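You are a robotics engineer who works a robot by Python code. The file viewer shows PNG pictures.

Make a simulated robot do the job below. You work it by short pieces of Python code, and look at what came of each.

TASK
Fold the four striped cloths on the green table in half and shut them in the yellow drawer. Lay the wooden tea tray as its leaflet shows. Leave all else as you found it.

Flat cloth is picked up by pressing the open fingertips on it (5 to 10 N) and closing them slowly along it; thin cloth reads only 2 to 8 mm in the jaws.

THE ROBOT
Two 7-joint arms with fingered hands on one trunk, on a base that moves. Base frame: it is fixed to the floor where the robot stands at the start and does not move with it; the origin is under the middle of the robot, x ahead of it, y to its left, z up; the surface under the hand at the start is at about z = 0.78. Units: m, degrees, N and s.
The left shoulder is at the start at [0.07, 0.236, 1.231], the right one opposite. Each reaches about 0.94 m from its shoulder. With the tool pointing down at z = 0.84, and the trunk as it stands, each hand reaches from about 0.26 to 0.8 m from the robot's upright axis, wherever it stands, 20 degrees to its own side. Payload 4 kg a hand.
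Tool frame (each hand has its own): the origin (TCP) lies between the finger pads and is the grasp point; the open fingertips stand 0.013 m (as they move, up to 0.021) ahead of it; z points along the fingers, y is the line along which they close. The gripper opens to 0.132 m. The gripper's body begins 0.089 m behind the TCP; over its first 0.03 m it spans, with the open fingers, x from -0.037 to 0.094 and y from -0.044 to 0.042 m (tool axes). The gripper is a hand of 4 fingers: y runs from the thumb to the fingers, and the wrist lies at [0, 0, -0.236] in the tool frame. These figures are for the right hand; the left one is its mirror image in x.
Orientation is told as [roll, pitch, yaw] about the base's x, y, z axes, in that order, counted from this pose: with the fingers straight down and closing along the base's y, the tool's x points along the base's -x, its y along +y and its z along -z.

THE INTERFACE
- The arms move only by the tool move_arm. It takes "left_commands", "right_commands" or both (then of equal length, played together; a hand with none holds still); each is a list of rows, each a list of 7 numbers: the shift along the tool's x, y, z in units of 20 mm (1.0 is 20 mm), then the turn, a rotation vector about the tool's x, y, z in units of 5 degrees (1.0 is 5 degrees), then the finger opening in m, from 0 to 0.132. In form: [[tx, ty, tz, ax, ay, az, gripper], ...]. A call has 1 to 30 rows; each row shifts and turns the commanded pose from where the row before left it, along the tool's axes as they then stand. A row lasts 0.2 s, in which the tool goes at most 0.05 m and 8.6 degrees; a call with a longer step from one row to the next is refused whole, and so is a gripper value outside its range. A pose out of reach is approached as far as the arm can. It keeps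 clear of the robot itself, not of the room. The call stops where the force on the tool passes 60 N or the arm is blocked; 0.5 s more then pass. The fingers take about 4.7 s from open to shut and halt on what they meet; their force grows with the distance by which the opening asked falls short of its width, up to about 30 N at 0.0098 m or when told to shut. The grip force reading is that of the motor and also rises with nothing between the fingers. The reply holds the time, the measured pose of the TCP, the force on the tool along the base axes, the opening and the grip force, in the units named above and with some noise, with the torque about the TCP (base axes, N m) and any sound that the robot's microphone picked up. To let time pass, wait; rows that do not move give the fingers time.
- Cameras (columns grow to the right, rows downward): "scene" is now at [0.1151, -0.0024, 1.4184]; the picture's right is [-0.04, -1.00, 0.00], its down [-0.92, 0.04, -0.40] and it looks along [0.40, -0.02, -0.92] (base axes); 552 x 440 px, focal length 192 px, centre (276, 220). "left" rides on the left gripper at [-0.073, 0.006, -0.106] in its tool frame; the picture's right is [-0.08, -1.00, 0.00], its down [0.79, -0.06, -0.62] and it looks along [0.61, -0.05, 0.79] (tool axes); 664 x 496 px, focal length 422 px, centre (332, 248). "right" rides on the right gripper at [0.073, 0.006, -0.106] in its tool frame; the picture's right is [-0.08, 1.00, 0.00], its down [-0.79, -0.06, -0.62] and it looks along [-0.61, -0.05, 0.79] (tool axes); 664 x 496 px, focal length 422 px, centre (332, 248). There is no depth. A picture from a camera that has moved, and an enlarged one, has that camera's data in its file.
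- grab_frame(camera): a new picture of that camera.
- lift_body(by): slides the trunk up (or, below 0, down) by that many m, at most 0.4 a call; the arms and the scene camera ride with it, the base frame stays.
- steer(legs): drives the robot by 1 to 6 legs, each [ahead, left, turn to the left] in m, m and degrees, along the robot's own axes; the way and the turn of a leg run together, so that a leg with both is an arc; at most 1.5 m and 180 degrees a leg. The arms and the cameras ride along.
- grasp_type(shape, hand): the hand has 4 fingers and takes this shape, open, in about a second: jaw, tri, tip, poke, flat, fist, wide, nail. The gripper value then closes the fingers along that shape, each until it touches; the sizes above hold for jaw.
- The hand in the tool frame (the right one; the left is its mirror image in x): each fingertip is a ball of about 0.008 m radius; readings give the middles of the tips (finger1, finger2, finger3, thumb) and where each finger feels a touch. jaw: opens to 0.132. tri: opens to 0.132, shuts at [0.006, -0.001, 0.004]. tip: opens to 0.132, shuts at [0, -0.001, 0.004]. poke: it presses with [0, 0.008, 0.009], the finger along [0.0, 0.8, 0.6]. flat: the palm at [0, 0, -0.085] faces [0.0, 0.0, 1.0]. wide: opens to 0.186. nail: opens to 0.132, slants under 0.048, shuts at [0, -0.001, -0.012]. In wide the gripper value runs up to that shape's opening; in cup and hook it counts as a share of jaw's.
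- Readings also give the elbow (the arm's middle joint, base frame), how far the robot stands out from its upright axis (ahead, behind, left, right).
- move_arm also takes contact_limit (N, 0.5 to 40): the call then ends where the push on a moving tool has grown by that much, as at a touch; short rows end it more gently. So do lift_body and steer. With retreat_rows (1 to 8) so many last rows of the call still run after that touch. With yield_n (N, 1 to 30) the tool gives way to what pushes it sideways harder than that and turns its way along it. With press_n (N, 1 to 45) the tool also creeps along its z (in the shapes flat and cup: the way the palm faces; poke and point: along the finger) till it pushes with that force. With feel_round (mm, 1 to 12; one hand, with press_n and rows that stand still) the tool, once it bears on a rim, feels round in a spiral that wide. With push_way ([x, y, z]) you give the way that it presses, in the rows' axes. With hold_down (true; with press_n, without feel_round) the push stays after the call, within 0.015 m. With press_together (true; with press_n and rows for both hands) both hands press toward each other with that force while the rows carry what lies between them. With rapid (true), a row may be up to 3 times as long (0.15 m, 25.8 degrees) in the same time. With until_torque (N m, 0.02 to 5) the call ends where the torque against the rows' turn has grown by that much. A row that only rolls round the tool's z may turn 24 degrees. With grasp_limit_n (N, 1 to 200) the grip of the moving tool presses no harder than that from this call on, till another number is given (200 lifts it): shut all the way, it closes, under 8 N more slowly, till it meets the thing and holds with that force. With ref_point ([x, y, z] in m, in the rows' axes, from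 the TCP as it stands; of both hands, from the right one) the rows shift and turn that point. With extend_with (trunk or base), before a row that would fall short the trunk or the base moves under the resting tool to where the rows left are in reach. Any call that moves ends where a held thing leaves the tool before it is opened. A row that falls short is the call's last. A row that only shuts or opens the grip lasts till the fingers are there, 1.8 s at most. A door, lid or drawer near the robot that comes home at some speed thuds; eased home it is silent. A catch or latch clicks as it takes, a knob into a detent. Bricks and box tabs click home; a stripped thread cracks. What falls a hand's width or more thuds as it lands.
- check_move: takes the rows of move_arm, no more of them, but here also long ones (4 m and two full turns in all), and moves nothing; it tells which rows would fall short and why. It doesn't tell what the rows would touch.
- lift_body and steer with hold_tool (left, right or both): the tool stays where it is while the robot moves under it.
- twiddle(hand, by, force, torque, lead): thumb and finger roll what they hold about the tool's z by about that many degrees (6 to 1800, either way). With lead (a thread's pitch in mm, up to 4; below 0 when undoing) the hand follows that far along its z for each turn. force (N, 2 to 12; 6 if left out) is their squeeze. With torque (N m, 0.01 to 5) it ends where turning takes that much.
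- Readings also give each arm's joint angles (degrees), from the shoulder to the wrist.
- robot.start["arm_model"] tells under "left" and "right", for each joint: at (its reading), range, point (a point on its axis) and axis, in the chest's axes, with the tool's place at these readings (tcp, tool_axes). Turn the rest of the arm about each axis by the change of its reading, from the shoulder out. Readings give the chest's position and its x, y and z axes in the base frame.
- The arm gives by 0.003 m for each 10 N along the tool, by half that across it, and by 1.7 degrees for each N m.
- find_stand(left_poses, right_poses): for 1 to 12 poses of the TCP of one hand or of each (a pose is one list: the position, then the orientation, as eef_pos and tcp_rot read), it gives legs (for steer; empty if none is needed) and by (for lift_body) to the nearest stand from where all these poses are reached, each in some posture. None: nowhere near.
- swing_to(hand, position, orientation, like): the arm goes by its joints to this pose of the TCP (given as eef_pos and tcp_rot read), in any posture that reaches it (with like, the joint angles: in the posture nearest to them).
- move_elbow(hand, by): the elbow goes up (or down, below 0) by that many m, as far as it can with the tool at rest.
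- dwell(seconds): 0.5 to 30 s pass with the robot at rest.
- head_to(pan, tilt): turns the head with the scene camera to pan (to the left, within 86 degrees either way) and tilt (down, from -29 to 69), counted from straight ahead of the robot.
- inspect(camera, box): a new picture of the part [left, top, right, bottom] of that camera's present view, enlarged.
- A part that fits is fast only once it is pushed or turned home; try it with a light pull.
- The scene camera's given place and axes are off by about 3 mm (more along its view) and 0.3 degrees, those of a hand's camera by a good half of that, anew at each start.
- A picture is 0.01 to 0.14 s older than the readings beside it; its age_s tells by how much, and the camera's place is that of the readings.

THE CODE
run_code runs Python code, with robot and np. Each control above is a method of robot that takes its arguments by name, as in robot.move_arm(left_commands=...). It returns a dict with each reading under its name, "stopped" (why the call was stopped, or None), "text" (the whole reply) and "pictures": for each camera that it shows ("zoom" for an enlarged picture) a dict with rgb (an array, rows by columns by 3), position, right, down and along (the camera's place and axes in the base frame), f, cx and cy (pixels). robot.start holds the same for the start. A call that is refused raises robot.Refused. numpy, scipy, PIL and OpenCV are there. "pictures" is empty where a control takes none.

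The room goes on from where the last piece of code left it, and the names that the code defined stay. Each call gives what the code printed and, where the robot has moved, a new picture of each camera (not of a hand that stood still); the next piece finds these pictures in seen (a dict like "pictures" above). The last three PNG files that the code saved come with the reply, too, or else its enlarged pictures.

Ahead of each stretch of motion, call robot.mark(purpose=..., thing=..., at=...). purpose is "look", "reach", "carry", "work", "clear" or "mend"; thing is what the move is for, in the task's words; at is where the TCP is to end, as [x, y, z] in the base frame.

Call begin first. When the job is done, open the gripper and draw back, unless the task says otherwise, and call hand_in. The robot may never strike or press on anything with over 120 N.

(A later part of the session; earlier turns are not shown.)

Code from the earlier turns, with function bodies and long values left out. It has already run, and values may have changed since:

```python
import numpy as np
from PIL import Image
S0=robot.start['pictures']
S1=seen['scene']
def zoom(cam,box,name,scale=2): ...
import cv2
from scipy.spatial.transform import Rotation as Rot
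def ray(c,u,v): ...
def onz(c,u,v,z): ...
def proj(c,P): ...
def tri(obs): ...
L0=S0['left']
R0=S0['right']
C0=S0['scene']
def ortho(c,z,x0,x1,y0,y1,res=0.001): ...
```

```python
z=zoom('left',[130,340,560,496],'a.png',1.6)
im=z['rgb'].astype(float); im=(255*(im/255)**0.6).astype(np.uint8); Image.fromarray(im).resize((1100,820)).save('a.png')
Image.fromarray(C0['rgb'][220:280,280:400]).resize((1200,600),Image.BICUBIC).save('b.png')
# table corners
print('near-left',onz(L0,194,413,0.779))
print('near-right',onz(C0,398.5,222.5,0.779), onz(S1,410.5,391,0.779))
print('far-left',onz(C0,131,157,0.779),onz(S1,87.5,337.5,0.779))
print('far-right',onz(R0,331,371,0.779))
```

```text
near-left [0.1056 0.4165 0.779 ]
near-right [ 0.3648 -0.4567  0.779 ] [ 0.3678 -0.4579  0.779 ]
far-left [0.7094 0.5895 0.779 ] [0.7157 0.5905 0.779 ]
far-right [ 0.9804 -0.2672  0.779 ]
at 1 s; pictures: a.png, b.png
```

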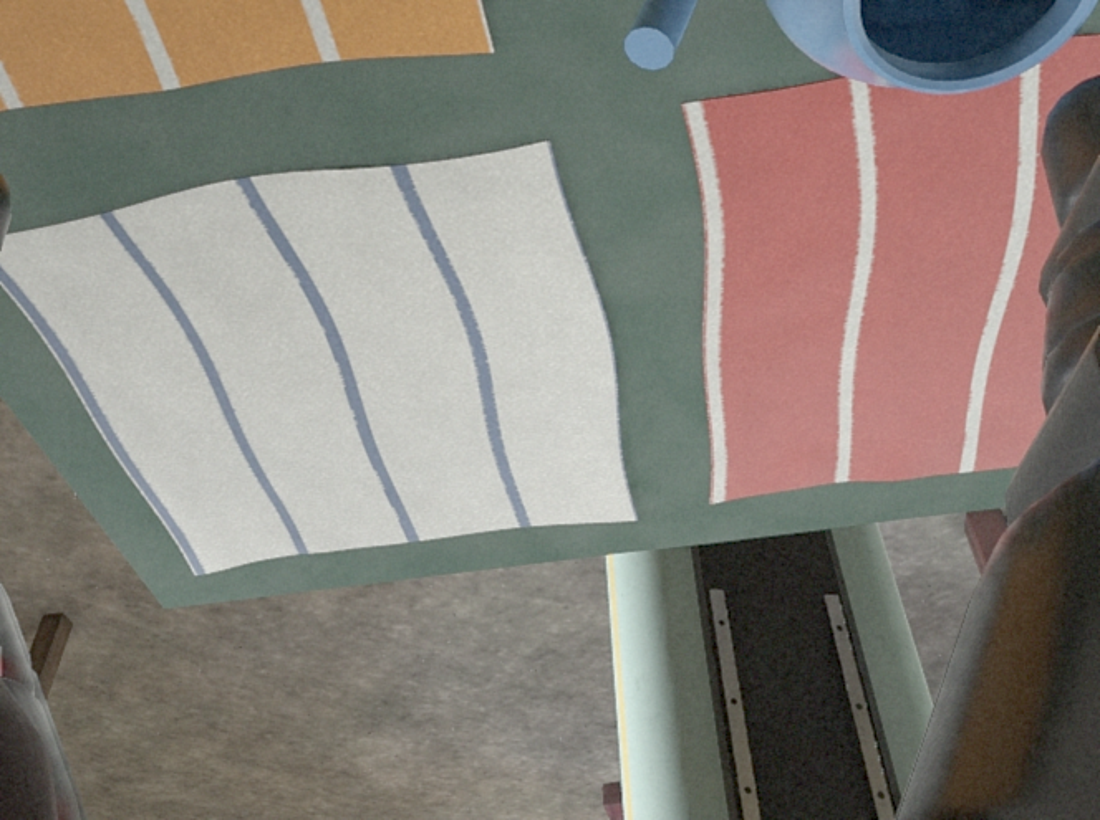

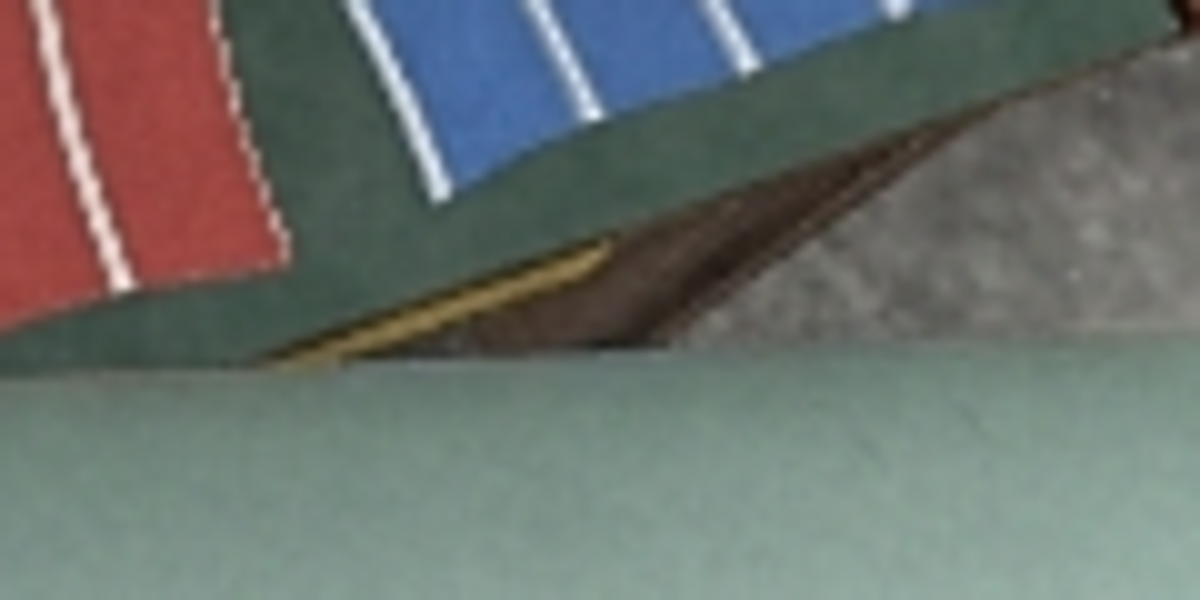

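```python
TH=np.radians(16.5)
U=np.array([np.cos(TH),np.sin(TH),0]);V=np.array([-np.sin(TH),np.cos(TH),0]);Z=np.array([0,0,1.])
O=np.array([0.2358,-0.0203,0])
def T(u,v,z=0): return O+u*U+v*V+z*Z
def toT(P):
    P=np.array(P,float); q=P-O
    return np.stack([q@U,q@V,P[...,2]],-1)
last=r=robot.grab_frame(camera='scene')
print(r.keys())
ST={}
def upd(r,show=True):
    for k,v in r.items():
        if k not in('pictures','text'): ST[k]=v
    return r
upd(robot.start); 
def base_T():
    x,y,h=ST['robot x, y, heading']; p=toT([x,y,0]); return np.array([p[0],p[1],h-16.5])
def leg_to(u,v,h=0,frm=None):
    b=base_T() if frm is None else np.array(frm,float)
    th=np.radians(h-b[2]); a=np.radians(b[2])
    d=np.array([u-b[0],v-b[1]]); d=np.array([[np.cos(a),np.sin(a)],[-np.sin(a),np.cos(a)]])@d
    if abs(th)>1e-4:
        M=np.array([[np.sin(th)/th,-(1-np.cos(th))/th],[(1-np.cos(th))/th,np.sin(th)/th]]); d=np.linalg.solve(M,d)
    return [float(d[0]),float(d[1]),float(np.degrees(th))]
print(base_T(),leg_to(-0.66,0.0))
robot.mark(purpose='reach',thing='yellow drawer',at=list(T(-0.075,-0.236,1.009)))
r=upd(robot.steer(legs=[leg_to(-0.66,0.0)]))
r=upd(robot.head_to(pan=0,tilt=52))
print(r['text']); print(base_T())
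```

```text
dict_keys(['stopped', 'text', 'taken', 'pictures'])
[ -0.2196   0.086  -16.4   ] [-0.42506488978203594, -0.14845453915459186, 16.4]
clock: 5.7
left_eef_pos: [0.1302, 0.2105, 1.0181]
left_tcp_rot: [0.2, -0.4, 16.3]
left_ft_force: [0.0, -0.1, -0.3]
left_torque: [0.02, 0.0, 0.0]
left_width: 0.1318
left_finger_force: 0.0
left_shape: jaw
left_fingertips: [[-0.0226, 0.0734, 0.0049], [0.0, 0.0738, 0.0058], [0.0229, 0.0739, 0.0047], [-0.0001, -0.0754, 0.0037]]
left_joint angles: [120.0, 27.4, -126.6, 78.3, -73.9, 29.6, -133.4]
left_elbow: [-0.163, 0.253, 1.3752]
right_eef_pos: [0.2279, -0.2674, 1.0095]
right_tcp_rot: [0.3, -0.1, 16.4]
right_ft_force: [-0.4, 0.0, -0.4]
right_torque: [0.0, -0.06, 0.0]
right_width: 0.1318
right_finger_force: 0.0
right_shape: jaw
right_fingertips: [[0.023, 0.0734, 0.0048], [0.0003, 0.0736, 0.0051], [-0.0224, 0.0742, 0.0049], [0.0003, -0.0755, 0.0041]]
right_joint angles: [122.9, 31.4, -126.9, 91.0, -70.8, 27.2, 55.2]
right_elbow: [0.0381, -0.488, 1.384]
trunk travel left (down, up): [-0.711, 0.229]
robot x, y, heading: [-0.3989, -0.2057, 16.4]
stands out: [0.72, 0.29, 0.46, 0.48]
chest position: [-0.3945, -0.2038, 1.2314]
chest axes: [[0.9595, 0.2817, -0.0043], [-0.2817, 0.9595, 0.0], [0.0041, 0.0012, 1.0]]
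head pan, tilt: [0.0, 51.9]
[-0.6612  0.0025 -0.1   ]
at 6 s; pictures: scene, right, left
```

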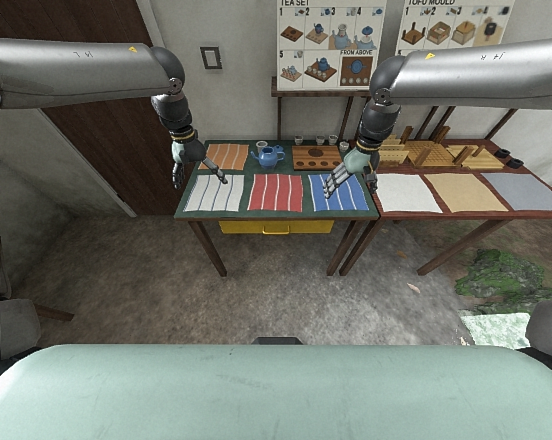

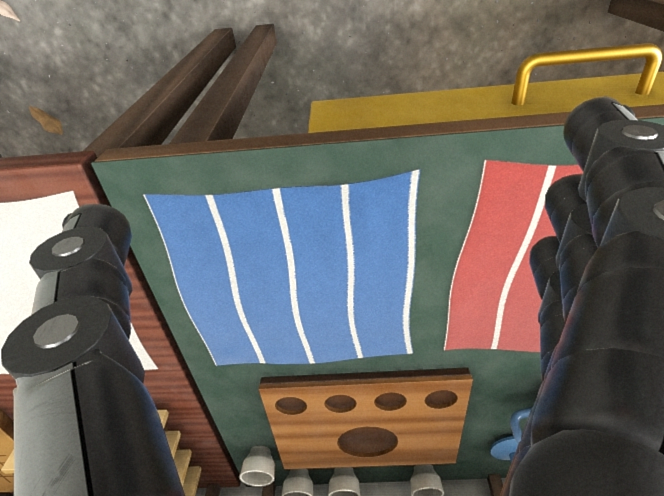

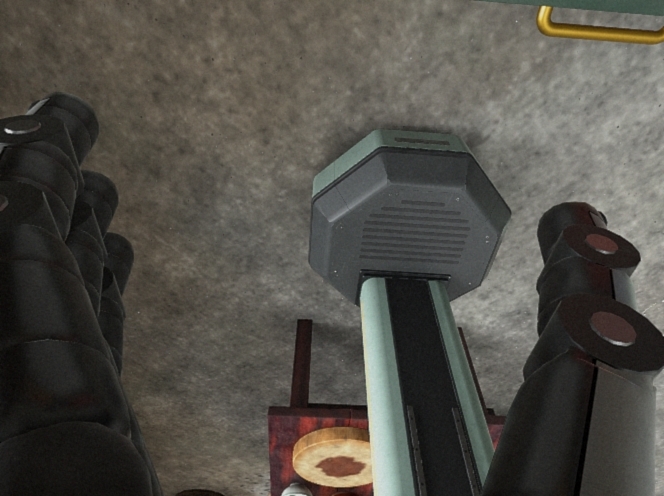

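```python
C2=seen['scene'];R2=seen['right'];L2=seen['left']
zs=zoom('scene',[205,190,345,260],'a.png',2)
zr=zoom('right',[480,20,664,160],'b.png',1.6)
zl=zoom('left',[520,0,664,100],'c.png',1.6)
```

```text
at 6 s; pictures: a.png, b.png, c.png
```

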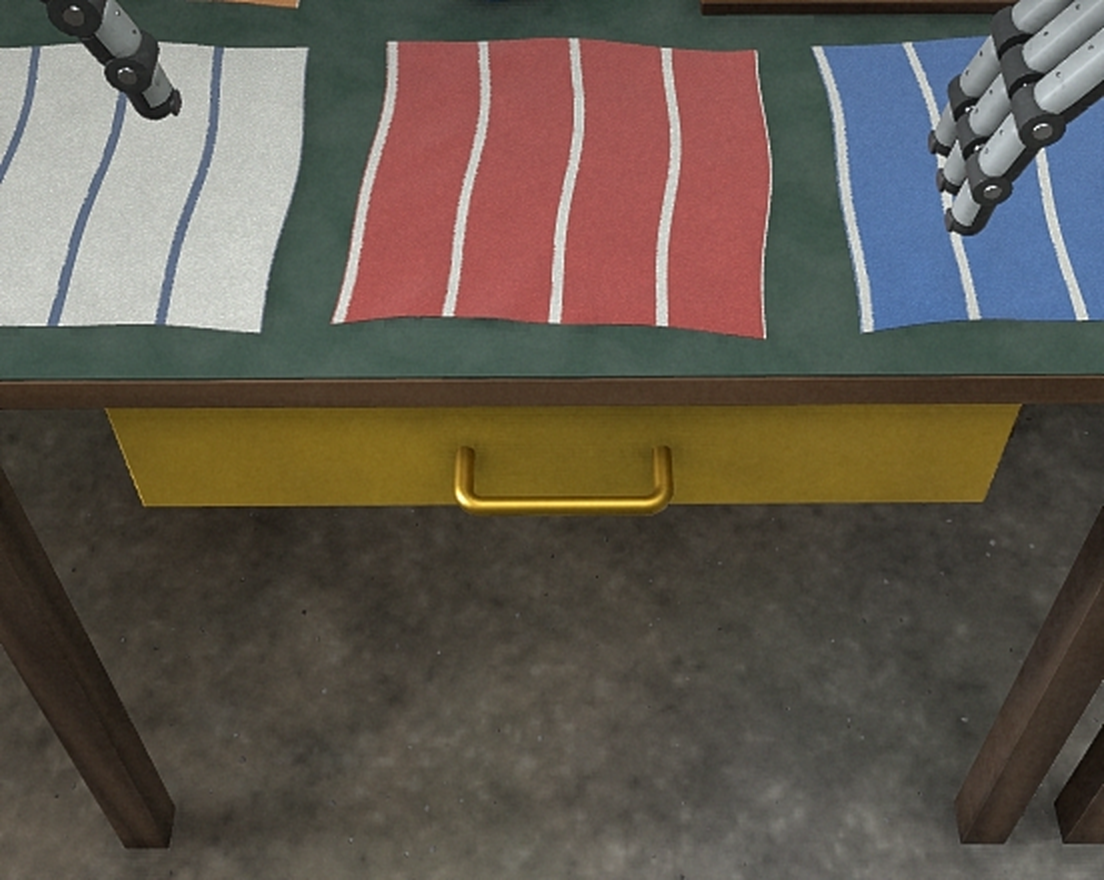

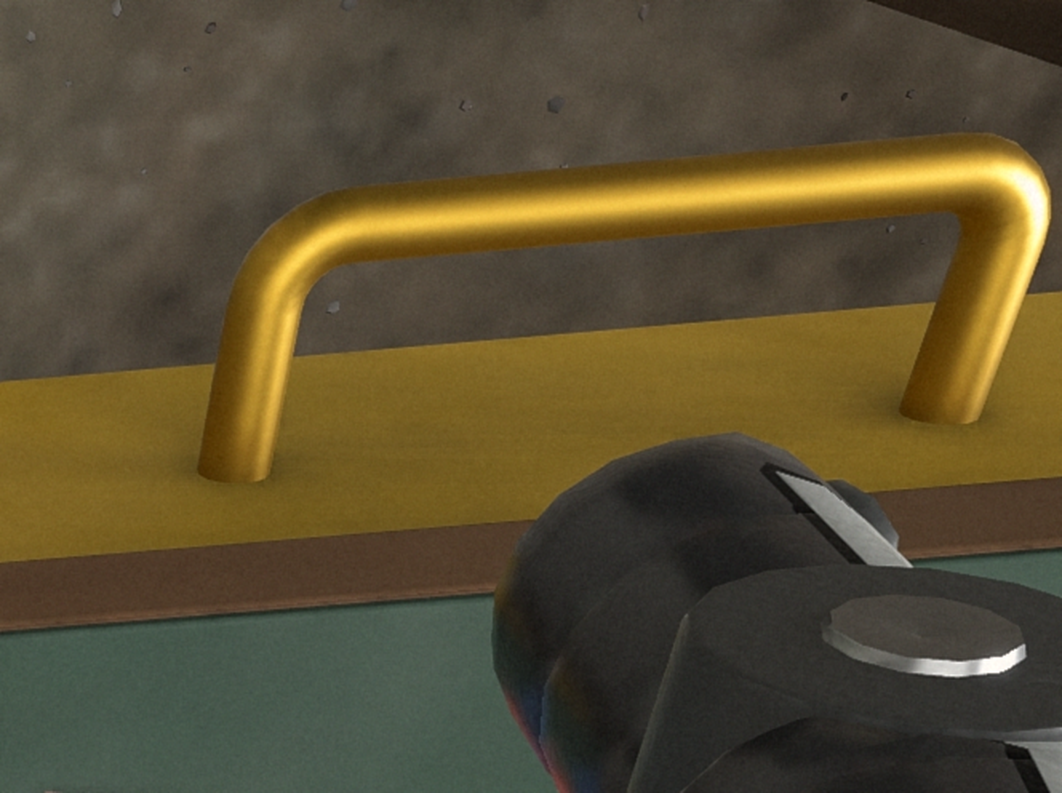

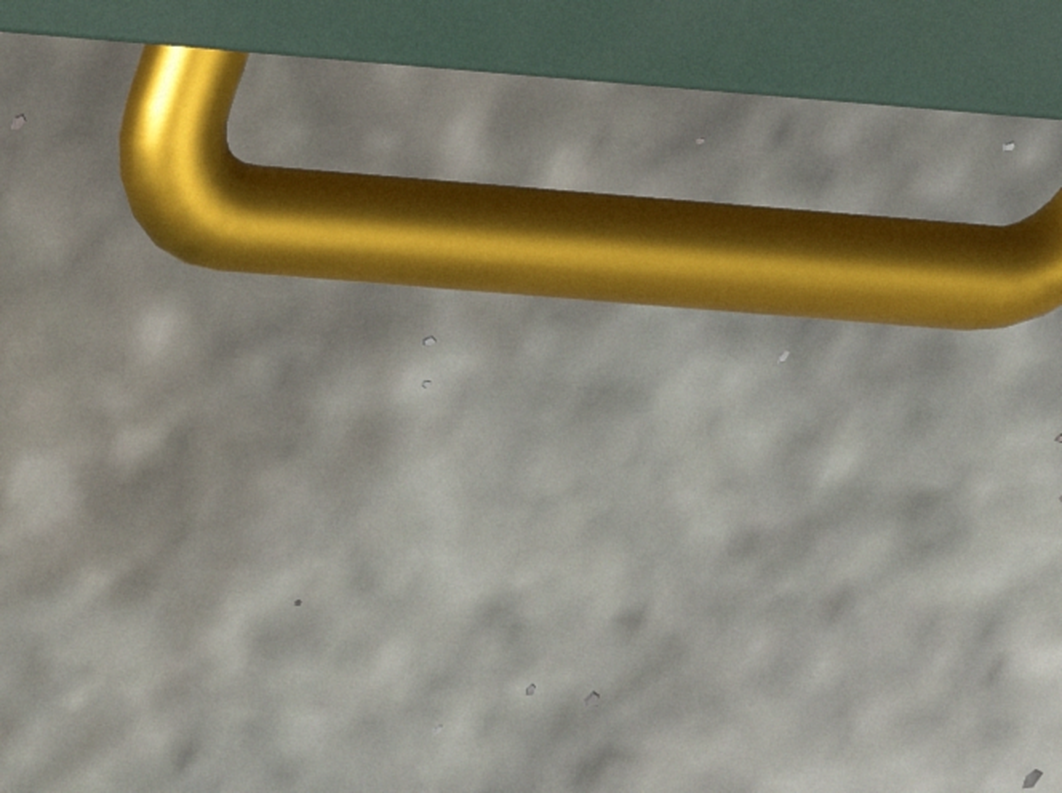

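```python
def sc(z,u,v,s): return (z,u/s,v/s)
for n,o in {'right post base':[sc(zs,662,450,2),sc(zr,235,472,1.6)],'left post base':[sc(zs,465,451,2),sc(zr,940,412,1.6)],
 'front bottom right':[sc(zs,983,501,2),(R2,311.5,101)]}.items():
    X,e=tri(o);print(n,toT(X),e)
# bar: intersect planes
def plane(z,p1,p2,s):
    p,d1=ray(z,p1[0]/s,p1[1]/s);_,d2=ray(z,p2[0]/s,p2[1]/s);n=np.cross(d1,d2);n/=np.linalg.norm(n);return p,n
pl=[plane(zs,(490,506),(640,505),2),plane(zr,(380,223),(940,173),1.6),plane(zl,(260,219),(980,277),1.6)]
for v in(-0.03,0.03):
    A=np.array([[n@U,n[2]] for p,n in pl]);b=np.array([n@(p-O-v*V) for p,n in pl])
    x=np.linalg.lstsq(A,b,rcond=None)[0];print(v,x,A@x-b)
def onu(c,uu,vv,u0):
    p,d=ray(c,uu,vv); t=(u0-(p-O)@U)/(d@U); return toT(p+t*d)
print('front corners',[onu(zs,a/2,b/2,0.01) for a,b in[(144,506),(983,501),(106,408),(1021,405)]])
print('edge',[toT(onz(zs,a/2,b/2,0.779)) for a,b in[(10,381),(1090,375)]], toT(onz(R2,93,162,0.779)),toT(onz(R2,640,117,0.779)),toT(onz(L2,520,2,0.779)))
print('edge bottom',onu(zs,250,203,0.0))
print('legs',[toT(onz(zs,a/2,b/2,0)) for a,b in[(125,848),(170,848),(962,843),(1005,843)]])
print('base',[toT(onz(L2,a,b,0.03))-[-0.6612,0,0] for a,b in[(376,129),(458,133),(313,175)]])
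print('column',[toT(onz(L2,a,b,0.3))-[-0.6612,0,0] for a,b in[(362,277),(448,281)]])
print('rear table legs',[toT(onz(L2,a,b,0.0)) for a,b in[(304,320),(461,328)]], toT(onz(L2,269,407,0.75)))
AM=robot.start['arm_model']
def fk(side,q,chest=None):
    m=AM[side];Rm=np.eye(3);t=np.zeros(3);pts=[]
    for i in range(7):
        a=np.array(m['axis'][i]);a=a/np.linalg.norm(a);p=np.array(m['point'][i])
        pts.append(Rm@p+t)
        Ri=Rot.from_rotvec(a*np.radians(q[i]-m['at'][i])).as_matrix()
        t=Rm@(p-Ri@p)+t;Rm=Rm@Ri
    P=Rm@np.array(m['tcp'])+t;Rt=Rm@np.array(m['tool_axes']).T
    return P,Rt,np.array(pts)
R00=np.diag([-1.,1,-1])
def rpy2R(rpy): return Rot.from_euler('xyz',rpy,degrees=True).as_matrix()@R00
def R2rpy(Rm): return Rot.from_matrix(Rm@R00.T).as_euler('xyz',degrees=True)
P,Rt,pts=fk('left',ST['left_joint angles']);ca=np.array(ST['chest axes']).T
print(ca@P+ST['chest position'],R2rpy(ca@Rt),ST['left_eef_pos'],ST['left_tcp_rot'])
```

```text
right post base [ 0.0052 -0.0584  0.7011] [0.0026823048470812536, 0.0026823048470813143]
left post base [0.0041 0.0597 0.7017] [0.0025180199353850735, 0.0025180199353851394]
front bottom right [ 0.0086 -0.2655  0.6388] [0.0022168604578673133, 0.0022168604578673263]
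-0.03 [-0.0282  0.6874] [-0.0001 -0.0001 -0.    ]
0.03 [-0.0285  0.6872] [-0. -0. -0.]
front corners [array([0.01  , 0.268 , 0.6303]), array([ 0.01  , -0.2686,  0.6345]), array([0.01  , 0.2679, 0.7332]), array([ 0.01  , -0.2687,  0.7348])]
edge [array([-0.0062,  0.3075,  0.779 ]), array([-0.0031, -0.294 ,  0.779 ])] [ 0.0005 -0.4497  0.779 ] [-0.0027  0.0128  0.779 ] [0.0005 0.1203 0.779 ]
edge bottom [0.     0.0361 0.7475]
legs [array([0.0311, 0.4272, 0.    ]), array([0.031 , 0.3831, 0.    ]), array([ 0.0346, -0.3928,  0.    ]), array([ 0.0345, -0.4349,  0.    ])]
base [array([0.2646, 0.108 , 0.03  ]), array([ 0.2701, -0.1151,  0.03  ]), array([0.1138, 0.2709, 0.03  ])]
column [array([-0.0299,  0.1259,  0.3   ]), array([-0.0267, -0.1014,  0.3   ])]
rear table legs [array([-1.1945,  0.2769,  0.    ]), array([-1.1934, -0.3434,  0.    ])] [-0.5801  0.3124  0.75  ]
[0.1258 0.2091 1.0212] [ 0.1429 -0.5928 16.2669] [0.1302, 0.2105, 1.0181] [0.2, -0.4, 16.3]
at 6 s; pictures: none, as the robot has not moved
```

```python
from scipy.spatial.transform import Slerp
print('post base at z=.687',toT(onz(zr,235/1.6,472/1.6,0.6873)),toT(onz(zr,940/1.6,412/1.6,0.6873)),toT(onz(zs,331,225,0.6873)))
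def pose(side): return np.array(ST[side+'_eef_pos'],float),rpy2R(ST[side+'_tcp_rot'])
def Rzy(z,y):
    z=np.array(z,float);z/=np.linalg.norm(z);y=np.array(y,float);y-=z*(y@z);y/=np.linalg.norm(y)
    return np.stack([np.cross(y,z),y,z],1)
def Rtilt(t,yaw=0):
    # thumb away from the robot, fingers toward it; tool leaned forward by t degrees
    t=np.radians(t)
    Rm=Rzy(np.sin(t)*U-np.cos(t)*Z,-(np.cos(t)*U+np.sin(t)*Z))
    return Rot.from_rotvec(Z*np.radians(yaw)).as_matrix()@Rm
GR={'left':0.132,'right':0.132}
def plan(keys,v=0.04,w=7.0,sm=2.0,start=None):
    # keys: {side:[(pos,R,grip),...]}; v,w: per row limits (scalar or one per segment)
    sides=list(keys);K=len(keys[sides[0]])
    vs=np.broadcast_to(v,K);ws=np.broadcast_to(w,K)
    Ps={};Rs={}
    for s in sides:
        p0,R0_=pose(s) if start is None else start[s]
        Ps[s]=np.array([p0]+[k[0] for k in keys[s]]);Rs[s]=Rot.from_matrix(np.array([R0_]+[k[1] for k in keys[s]]))
    dur=[max(1e-3,max(max(np.linalg.norm(Ps[s][i+1]-Ps[s][i])/vs[i],np.degrees((Rs[s][i].inv()*Rs[s][i+1]).magnitude())/ws[i]) for s in sides)) for i in range(K)]
    tk=np.concatenate([[0],np.cumsum(dur)]);N=int(np.ceil(tk[-1]+sm-1e-6));N=max(N,1)
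    tk=tk*max(N-sm,1e-3)/tk[-1]
    out={};path={}
    for s in sides:
        sl=Slerp(tk,Rs[s]);rows=[];pp,Rp=Ps[s][0],Rs[s][0];path[s]=[]
        for n in range(1,N+1):
            ts=np.clip(n-np.linspace(0,sm,21),0,tk[-1])
            p=np.array([np.interp(ts,tk,Ps[s][:,j]).mean() for j in range(3)]);Rn=sl(ts).mean()
            seg=min(K-1,max(0,np.searchsorted(tk,ts.mean(),side='left')-1))
            g=keys[s][seg][2]
            rows.append([*map(float,Rp.inv().apply(p-pp)/0.02),*map(float,np.degrees((Rp.inv()*Rn).as_rotvec())/5),float(g)])
            pp,Rp=p,Rn;path[s].append((p,Rn.as_matrix()))
        out[s+'_commands']=rows
    return out,path
def rep(sides=('left','right'),r=None):
    if r is not None:
        if r.get('stopped'): print('STOPPED:',r['stopped'])
        for l in r['text'].split('\n'):
            if not any(l.startswith(k) for k in('clock','left_','right_','trunk','robot x','stands','chest','head')): print('  |',l)
            elif 'touch' in l: print('  |',l)
    for s in sides:
        p,Rm=pose(s);f=np.array(ST[s+'_ft_force'])
        print(s,'T',toT(p),'rpyT',np.round(R2rpy(Rot.from_rotvec(-Z*TH).as_matrix()@Rm),1),'F',np.round([f@U,f@V,f[2]],1),'w',ST[s+'_width'],'gf',ST[s+'_finger_force'],'q',ST[s+'_joint angles'],'elb',toT(ST[s+'_elbow']))
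    print('t',ST['clock'],'base',base_T(),'chest z',ST['chest position'][2])
def go(keys,v=0.04,w=7.0,sm=2.0,quiet=False,**kw):
    cmd,_=plan(keys,v,w,sm);N=len(next(iter(cmd.values())))
    for i in range(0,N,30):
        r=upd(robot.move_arm(**{k:c[i:i+30] for k,c in cmd.items()},**kw))
        if r.get('stopped'): break
    for s in keys: GR[s]=keys[s][-1][2]
    if not quiet or r.get('stopped'): rep(list(keys),r)
    return r
def chk(keys,v=0.1,w=20,start=None):
    cmd,_=plan(keys,v,w,0,start);r=robot.check_move(**cmd);print(len(next(iter(cmd.values()))),r['text']);return r
Rh=Rtilt(55);zh=Rh[:,2];BAR=T(-0.0283,0,0.6873)
k1=[(T(-0.14,-0.10,0.85),Rtilt(35,-25),0.034),(BAR-0.055*zh,Rh,0.034)]
chk({'right':k1+[(BAR+0.004*zh,Rh,0.034),(BAR-0.14*U,Rh,0.0),(BAR-0.28*U,Rh,0.0),(BAR-0.28*U-0.05*zh,Rh,0.04)]},v=0.05)
```

```text
post base at z=.687 [ 0.0128 -0.0508  0.6873] [0.012  0.0718 0.6873] [ 0.0123 -0.0608  0.6873]
16 every row is in reach
right fingertips at the last pose, as now bent (base frame): [[-0.13, -0.153, 0.653], [-0.136, -0.131, 0.653], [-0.143, -0.109, 0.653], [-0.055, -0.107, 0.775]]
at 6 s; pictures: scene
```

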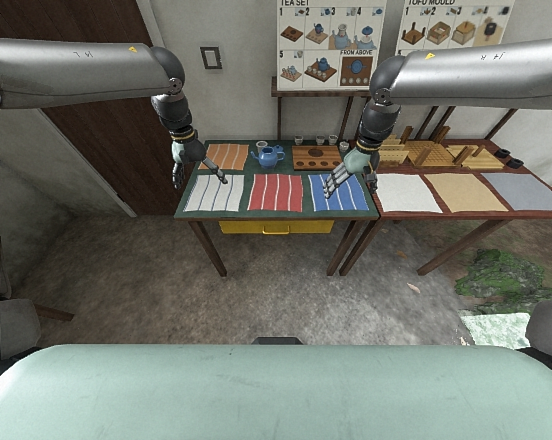

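```python
robot.mark(purpose='reach',thing='yellow drawer handle',at=list(BAR+0.004*zh))
r=go({'right':k1},v=0.035,w=6.5,sm=3)
print(ST['right_fingertips'])
```

```text
| right joints allow a turn about the tool's z of: [350.0, -190.0]
right T [-0.0742 -0.0008  0.7192] rpyT [-55.    0.   90.1] F [-0.6  0.8 -0.6] w 0.035 gf 0.0 q [79.6, -4.8, -138.6, 86.2, -45.5, -62.8, 4.5] elb [-0.2578 -0.1841  1.145 ]
t 10.6 base [-0.6612  0.0025 -0.1   ] chest z 1.2303
[[0.0228, 0.0249, 0.0051], [0.0001, 0.0244, 0.0056], [-0.0232, 0.0241, 0.005], [0.0006, -0.0273, 0.0029]]
at 11 s; pictures: scene, right
```

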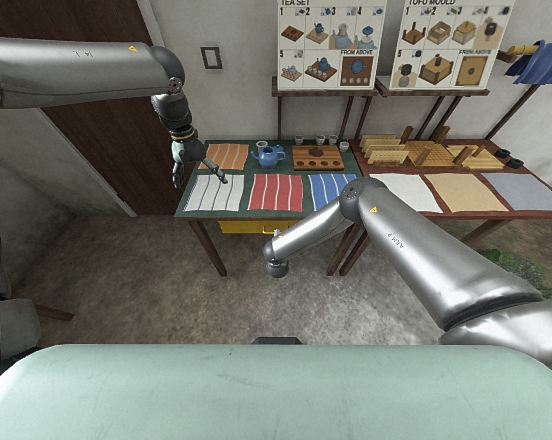

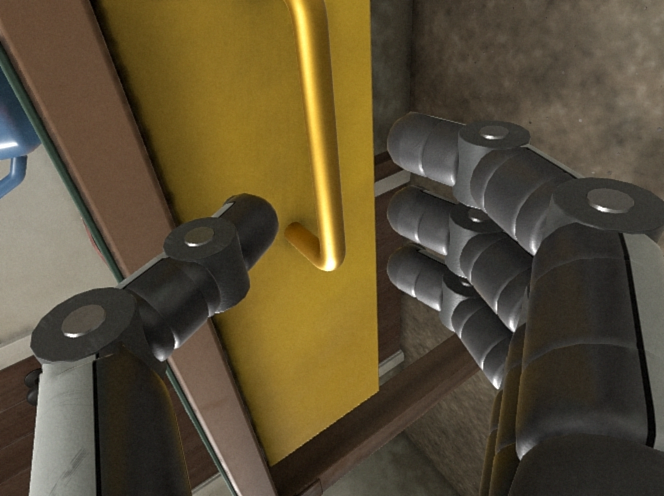

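```python
from PIL import ImageDraw
def overlay(c,pts,name,scale=1.6,lines=()):
    im=Image.fromarray(c['rgb']);im=im.resize((int(im.width*scale),int(im.height*scale)),Image.LANCZOS);d=ImageDraw.Draw(im)
    for P in pts:
        a,b=proj(c,P)*scale;d.ellipse([a-3,b-3,a+3,b+3],outline=(255,0,255))
    for L in lines:
        d.line([tuple(x) for x in proj(c,np.array(L))*scale],fill=(0,255,255))
    im.save(name)
R3=seen['right']
p,Rm=pose('right')
overlay(R3,[p+Rm@np.array(f) for f in ST['right_fingertips']],'a.png',lines=[[T(0.012,-0.06,0.6873),T(-0.0283,-0.06,0.6873),T(-0.0283,0.06,0.6873),T(0.012,0.06,0.6873)],[T(0,-0.05,0.779),T(0,0.3,0.779)],[T(0,-0.05,0.749),T(0,0.3,0.749)],[T(0.012,-0.05,0.632),T(0.012,0.268,0.632),T(0.012,0.268,0.742)]])
# finger joint places from the picture (planes x=const in the tool frame)
def intool(c,u,v,x,p,Rm):
    o,d=ray(c,u,v);o=Rm.T@(o-p);d=Rm.T@d;return o+d*(x-o[0])/d[0]
print('thumb',intool(R3,199,236,0.010,p,Rm),intool(R3,83,320,0.012,p,Rm))
print('finger',intool(R3,494,131,0.033,p,Rm),intool(R3,609,200,0.034,p,Rm))
```

```text
thumb [ 0.01   -0.0345 -0.0168] [ 0.012  -0.0507 -0.0469]
finger [ 0.033   0.0386 -0.0161] [ 0.034   0.0471 -0.048 ]
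at 11 s; pictures: a.png
```

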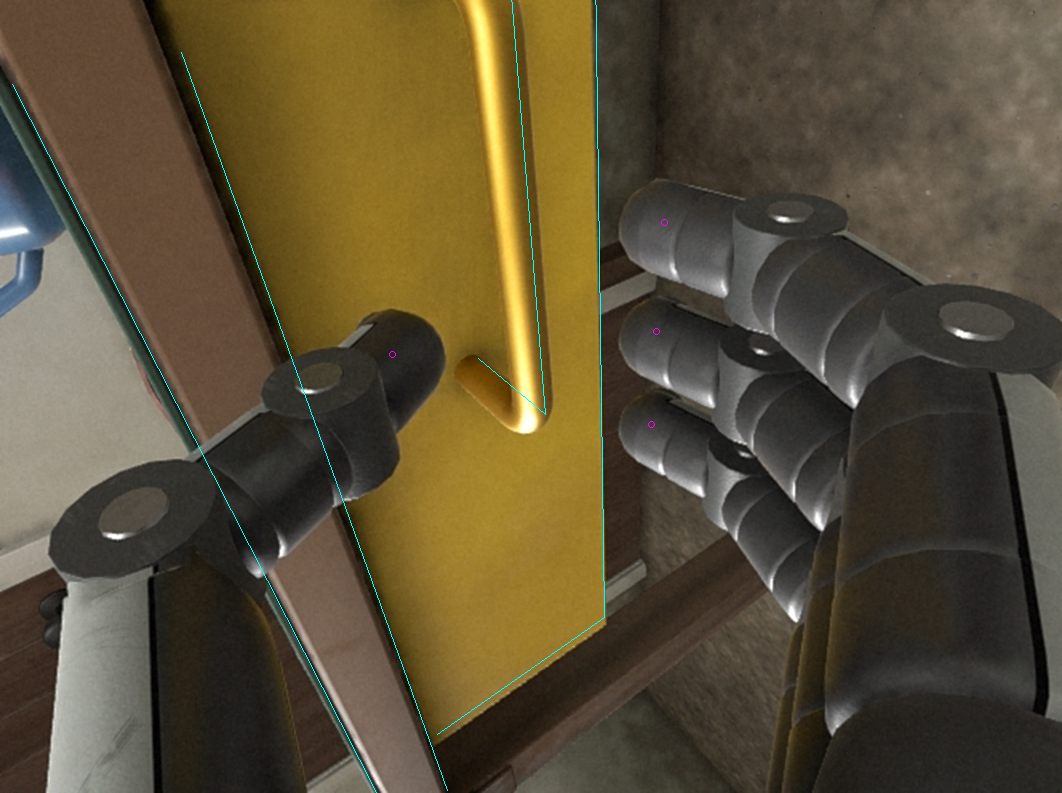

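```python
G=BAR+0.007*zh-0.003*Rh[:,1]
r=go({'right':[(G,Rh,0.034)]},v=0.02,sm=2)
r=upd(robot.move_arm(right_commands=[[0,0,0,0,0,0,0.0]]));rep(['right'],r);print(ST['right_fingertips'])
```

```text
| right joints allow a turn about the tool's z of: [310.0, -170.0]
right T [-0.0215  0.0004  0.6853] rpyT [-55.   0.  90.] F [-0.2  0.6 -0.6] w 0.035 gf 0.1 q [73.6, -2.3, -137.7, 72.6, -26.2, -57.4, -17.9] elb [-0.2671 -0.1981  1.112 ]
t 12.3 base [-0.6612  0.0025 -0.1   ] chest z 1.2315
  | right_touch: [-, -, -, [0.0002, -0.0036, -0.0043]]
  | right joints allow a turn about the tool's z of: [310.0, -170.0]
right T [-0.021   0.0004  0.6856] rpyT [-55.1   0.   90. ] F [2.2 0.8 1.2] w 0.0 gf 29.8 q [73.7, -2.3, -137.8, 72.5, -26.2, -57.3, -17.9] elb [-0.266  -0.1982  1.112 ]
t 14.4 base [-0.6612  0.0025 -0.1   ] chest z 1.2315
[[0.0234, 0.0065, 0.0036], [-0.0012, 0.0054, 0.0051], [-0.0238, 0.0059, 0.0039], [0.0008, -0.0092, 0.0028]]
at 14 s; pictures: scene, right
```

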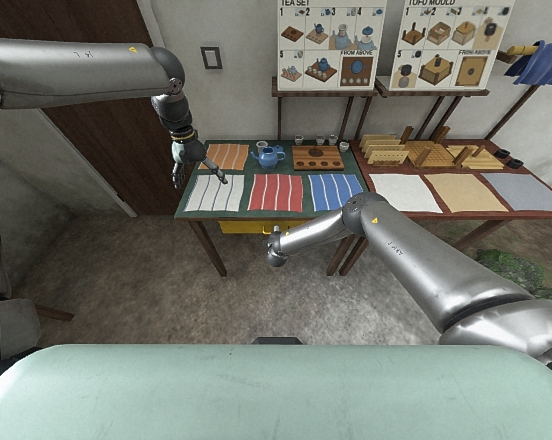

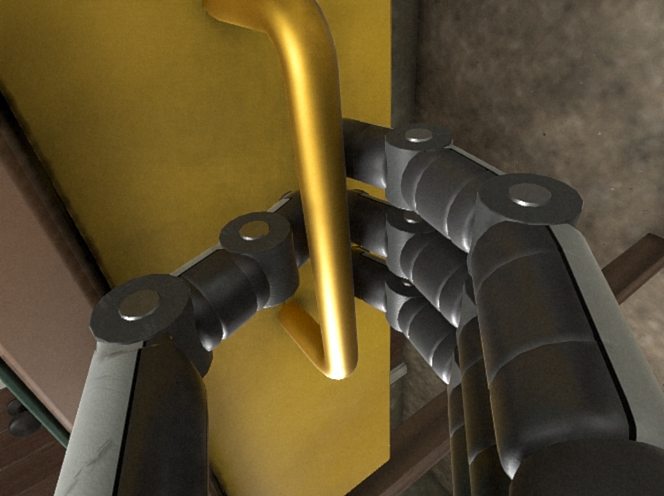

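```python
p0,_=pose('right');PD0=p0.copy()
robot.mark(purpose='work',thing='yellow drawer',at=list(p0-0.28*U))
r=go({'right':[(p0-0.02*U,Rh,0.0)]},v=0.006,sm=1,contact_limit=30)
if not r['stopped']:
    r=go({'right':[(p0-0.21*U,Rh,0.0)]},v=0.02,sm=2,yield_n=8)
print(ST['right_fingertips'])
```

```text
| right_touch: [[0.0235, 0.0047, -0.0079], -, [-0.0239, 0.0053, -0.0083], [0.0001, -0.0003, -0.0053]]
  | right joints allow a turn about the tool's z of: [320.0, -170.0]
right T [-0.0325 -0.0005  0.6861] rpyT [-55.3   0.1  89.8] F [15.6  3.3 -0.9] w 0.0 gf 30.2 q [72.5, 0.1, -135.0, 75.5, -25.1, -61.1, -21.4] elb [-0.2677 -0.2113  1.106 ]
t 15.7 base [-0.6612  0.0025 -0.1   ] chest z 1.2309
  | right_touch: [[0.0232, 0.0042, -0.0069], -, [-0.0229, 0.0047, -0.0081], [-0.0007, -0.001, -0.0048]]
  | right joints allow a turn about the tool's z of: [240.0, -190.0]
right T [-0.2317 -0.0004  0.6857] rpyT [-54.9   0.2  89.6] F [15.1  2.6 -4.9] w 0.0 gf 30.1 q [58.4, 7.0, -127.1, 99.6, -33.5, -92.8, -19.7] elb [-0.3067 -0.2507  1.0319]
t 18.5 base [-0.6612  0.0025 -0.1   ] chest z 1.2309
[[0.0233, -0.0003, 0.0019], [-0.0005, 0.0077, 0.0051], [-0.0238, 0.0002, 0.0019], [0.0001, -0.0036, 0.0021]]
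at 19 s; pictures: scene, right
```

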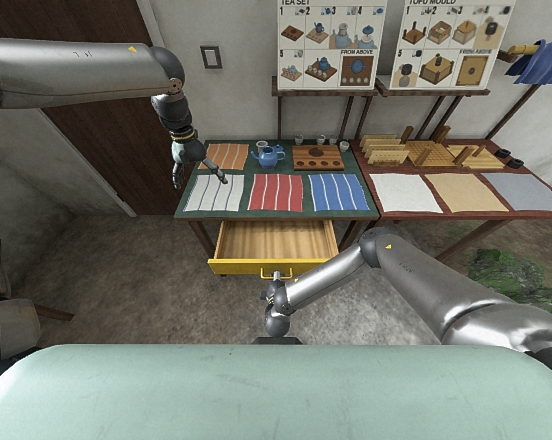

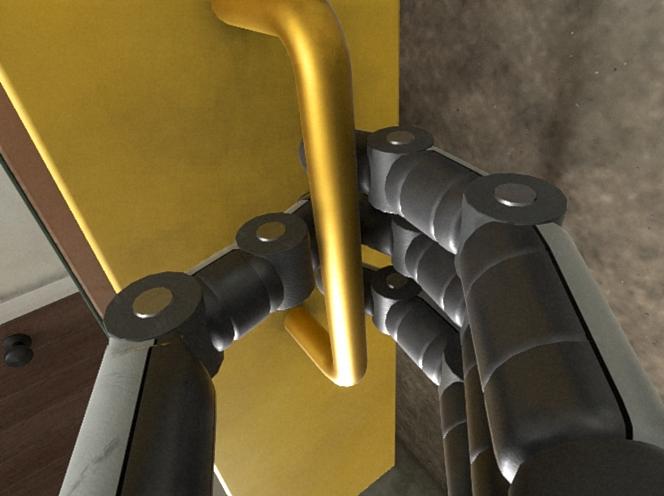

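```python
p1,R1=pose('right')
r=go({'right':[(p1-0.072*U,R1,0.0)]},v=0.006,sm=1,contact_limit=10)
zs=zoom('scene',[195,195,355,300],'a.png',2)
```

```text
| right_touch: [[0.0233, 0.0039, -0.0082], -, [-0.022, 0.0054, -0.0079], [0.0007, -0.0016, -0.004]]
  | right joints allow a turn about the tool's z of: [220.0, -180.0]
right T [-0.3042 -0.0006  0.6852] rpyT [-54.7   0.   89.8] F [15.7  2.2 -4.7] w 0.0 gf 30.2 q [51.7, 6.8, -128.0, 104.0, -33.0, -102.7, -19.6] elb [-0.3315 -0.2498  0.9999]
t 21.9 base [-0.6612  0.0025 -0.1   ] chest z 1.2309
at 22 s; pictures: scene, right, a.png
```

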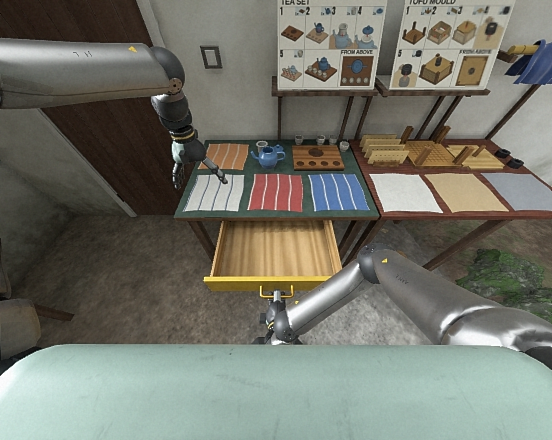

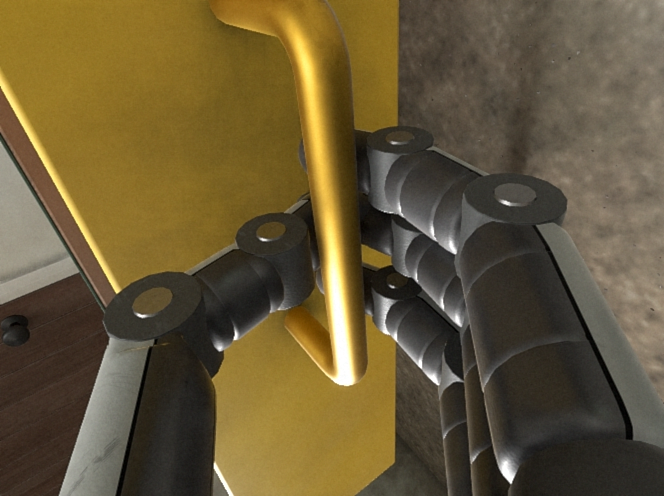

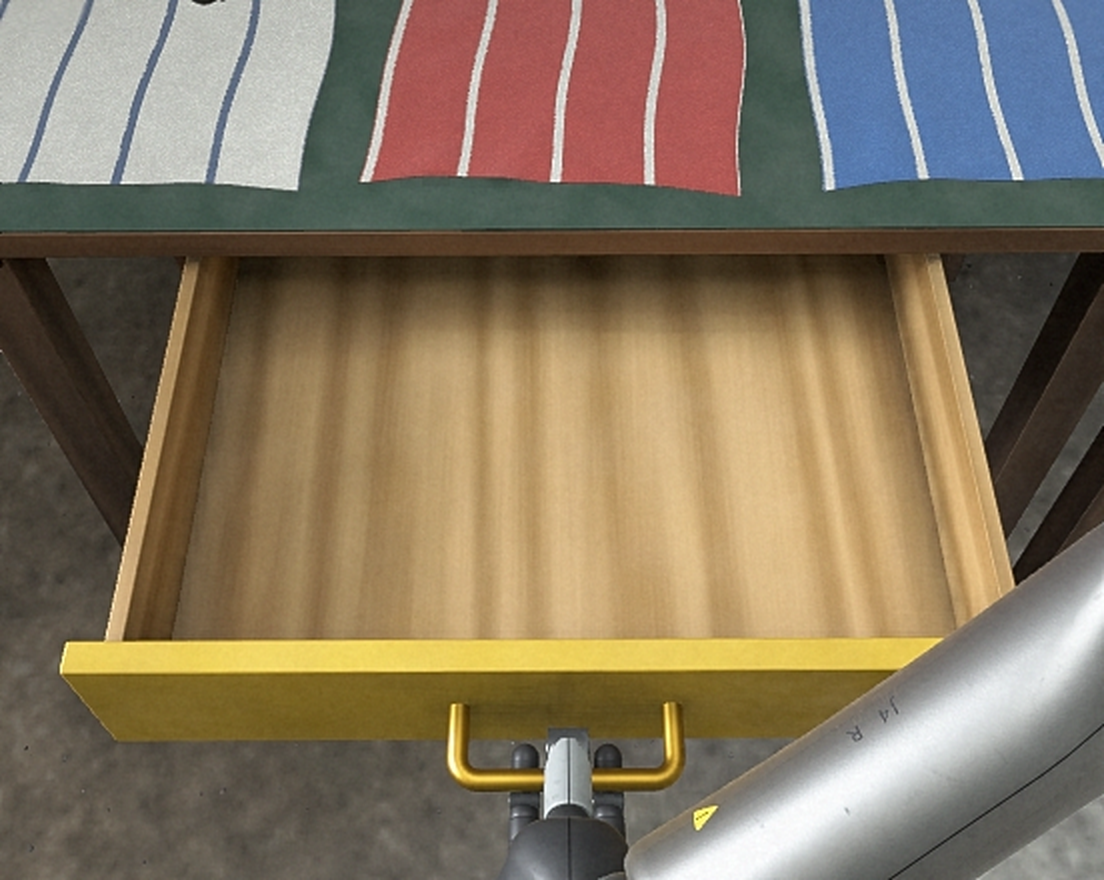

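```python
def onv(c,uu,vv,v0):
    p,d=ray(c,uu,vv); t=(v0-(p-O)@V)/(d@V); return toT(p+t*d)
print('front top outer left',onv(zs,30.5,337,0.268),'inner',onv(zs,32.5,321.5,0.268),'bottom',onv(zs,57,371,0.268))
zt=0.735
print('side top inner L',toT(onz(zs,61.5,320,zt)),toT(onz(zs,100,129,zt)),'outer',toT(onz(zs,53,320,zt)))
print('side top inner R',toT(onz(zs,463,128,zt)),toT(onz(zs,499,298,zt)))
for vv in (0.235,0.24,0.245): print('floor',onv(zs,87,319,vv),onv(zs,119,129,vv),onv(zs,442,128,-vv),onv(zs,477,314,-vv))
Ld=robot.grab_frame(camera='left')['pictures']['left']
Image.fromarray(Ld['rgb']).resize((1062,794)).save('a.png')
def orthoT(c,z,u0,u1,v0,v1,res=0.001):
    us=np.arange(u1,u0,-res);vs=np.arange(v1,v0,-res)
    A,B=np.meshgrid(us,vs,indexing='ij')
    P=O+A[...,None]*U+B[...,None]*V+z*Z
    uv=proj(c,P).astype(np.float32)
    im=cv2.remap(c['rgb'],uv[...,0]-0.5,uv[...,1]-0.5,cv2.INTER_CUBIC)
    im[((P-c['position'])@c['along'])<=0]=0
    return im
def grid(im,u0,u1,v0,v1,res=0.001,step=0.05):
    im=Image.fromarray(im);d=ImageDraw.Draw(im,'RGBA')
    for u in np.arange(np.ceil(u0/step)*step,u1,step):
        y=(u1-u)/res;d.line([0,y,im.width,y],fill=(255,255,0,60));d.text((2,y),'%.2f'%u,fill=(255,255,0))
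    for v in np.arange(np.ceil(v0/step)*step,v1,step):
        x=(v1-v)/res;d.line([x,0,x,im.height],fill=(255,255,0,60));d.text((x+2,2),'%.2f'%v,fill=(255,255,0))
    return im
def og(c,z,u0,u1,v0,v1,name,res=0.001,step=0.05): grid(orthoT(c,z,u0,u1,v0,v1,res),u0,u1,v0,v1,res,step).save(name)
og(C0,0.780,-0.05,0.75,-0.5,0.5,'b.png')
zc=robot.inspect(camera='scene',box=[170,130,385,225])['pictures']['zoom']
og(zc,0.780,-0.05,0.75,-0.5,0.5,'c.png')
```

```text
front top outer left [-0.2758  0.268   0.7401] inner [-0.2606  0.268   0.7446] bottom [-0.2776  0.268   0.6322]
side top inner L [-0.2552  0.2404  0.735 ] [0.007  0.2416 0.735 ] outer [-0.2552  0.2497  0.735 ]
side top inner R [ 0.0082 -0.2429  0.735 ] [-0.2307 -0.2419  0.735 ]
floor [-0.225   0.235   0.6607] [0.0544 0.235  0.6732] [ 0.0577 -0.235   0.6706] [-0.2221 -0.235   0.6675]
floor [-0.2184  0.24    0.644 ] [0.067  0.24   0.6567] [ 0.0699 -0.24    0.6546] [-0.2157 -0.24    0.6514]
floor [-0.2118  0.245   0.6272] [0.0796 0.245  0.6402] [ 0.0822 -0.245   0.6386] [-0.2093 -0.245   0.6354]
at 22 s; pictures: a.png, b.png, c.png
```

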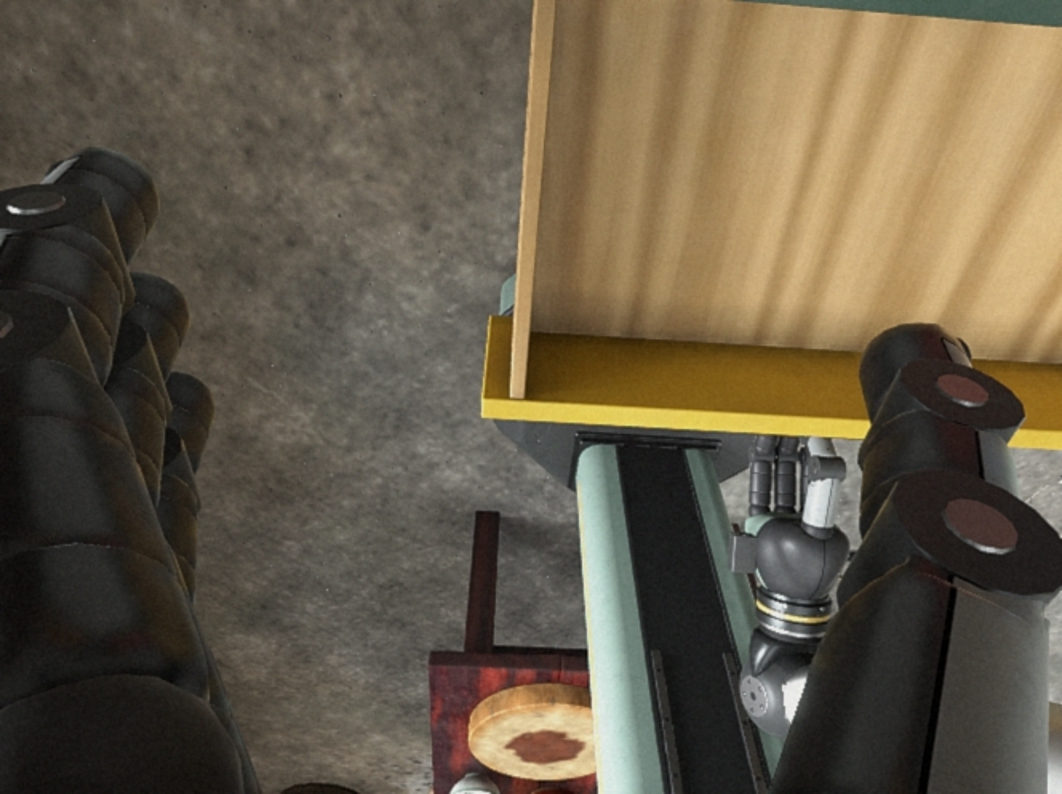

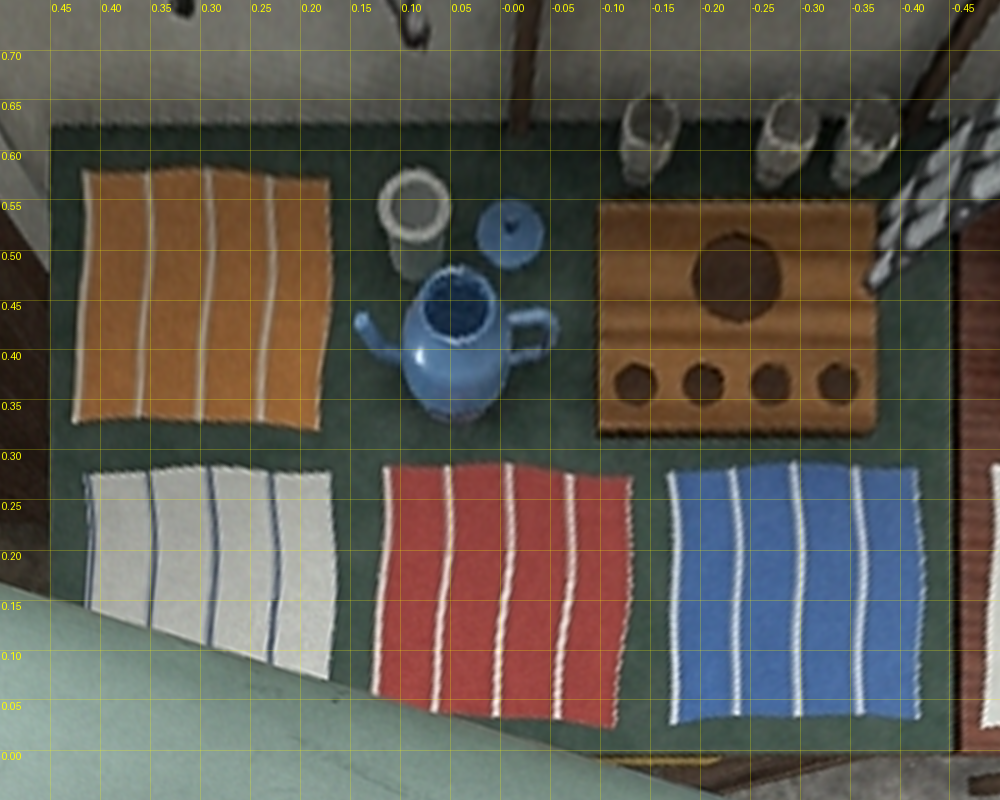

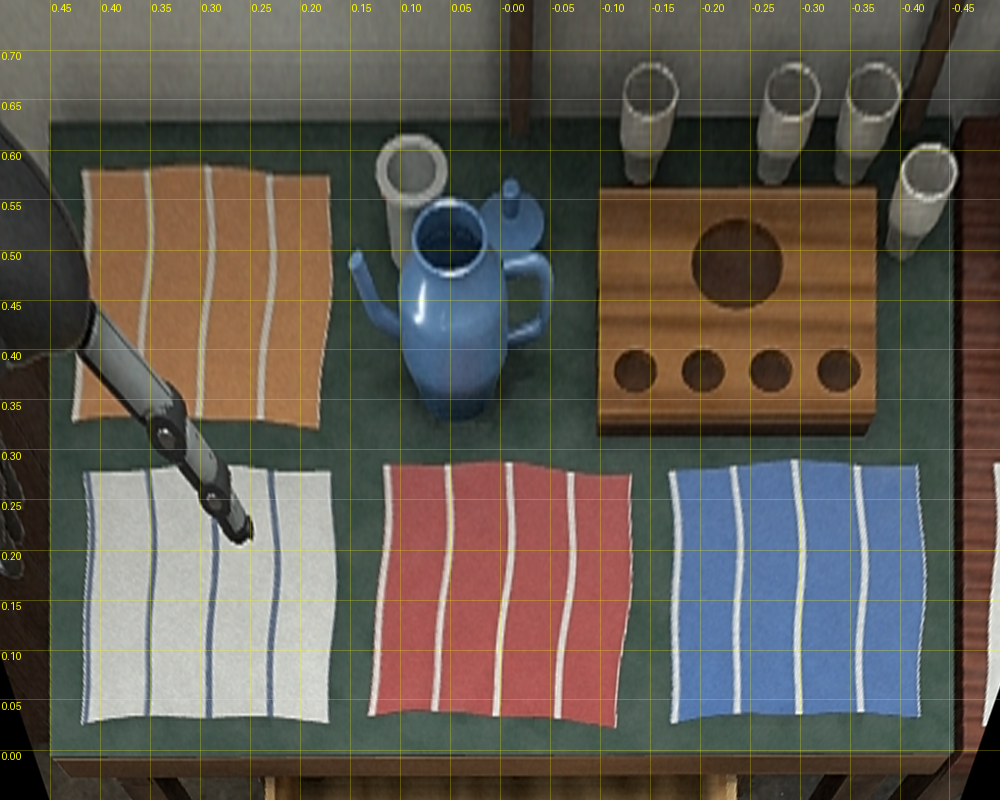

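```python
p1,R1=pose('right');HANDLE_OPEN=p1.copy()
Rv=Rtilt(0)
CL={'red':(0.1565,-0.002,-2.0),'white':(0.155,0.290,0.0),'blue':(0.159,-0.297,0.5),'orange':(0.454,0.296,-1.2)}
def pair(u,v,z,yaw=0,tilt=0,g=0.0,h=0.088):
    a=np.radians(yaw);Rm=Rtilt(tilt,yaw)
    return {'left':(T(u-h*np.sin(a),v+h*np.cos(a),z),Rm,g),'right':(T(u+h*np.sin(a),v-h*np.cos(a),z),Rm,g)}
def seq(*ps): return {s:[p[s] for p in ps] for s in('left','right')}
u,v,yw=CL['red'];OP=0.046
pre=pair(u-0.13,v,0.935,yw,0,OP)
pl,Rl=pose('left')
k2={'right':[(p1-0.04*zh+0.005*Z,R1,OP),(T(-0.33,-0.04,0.80),Rtilt(35),OP),(T(-0.16,-0.085,0.90),Rtilt(12),OP),pre['right']],
    'left':[(pl,Rl,OP),(T(-0.03,0.23,1.005),Rtilt(0,-70),OP),(T(-0.01,0.17,0.975),Rtilt(0,-35),OP),pre['left']]}
cmd,_=plan(k2,0.05,8,0);print(len(cmd['left_commands']));print(robot.check_move(**cmd)['text'])
```

```text
12
right hand would fall short: row 7, 8, 9, 10, 11, 12 (row 7: joint 6 at its end (1 is at the shoulder); short by 0.017 m and 2.0 degrees; another posture of the arm reaches the last pose; with extend_with the robot looks for a place from which the rows are in reach)
left fingertips at the last pose, as now bent (base frame): [[0.161, 0.073, 0.931], [0.167, 0.051, 0.931], [0.172, 0.028, 0.931], [0.312, 0.088, 0.932]]
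right fingertips at the last pose, as now bent (base frame): [[0.282, -0.121, 0.933], [0.268, -0.101, 0.93], [0.27, -0.077, 0.933], [0.28, -0.098, 0.933]]
at 22 s; pictures: scene
```

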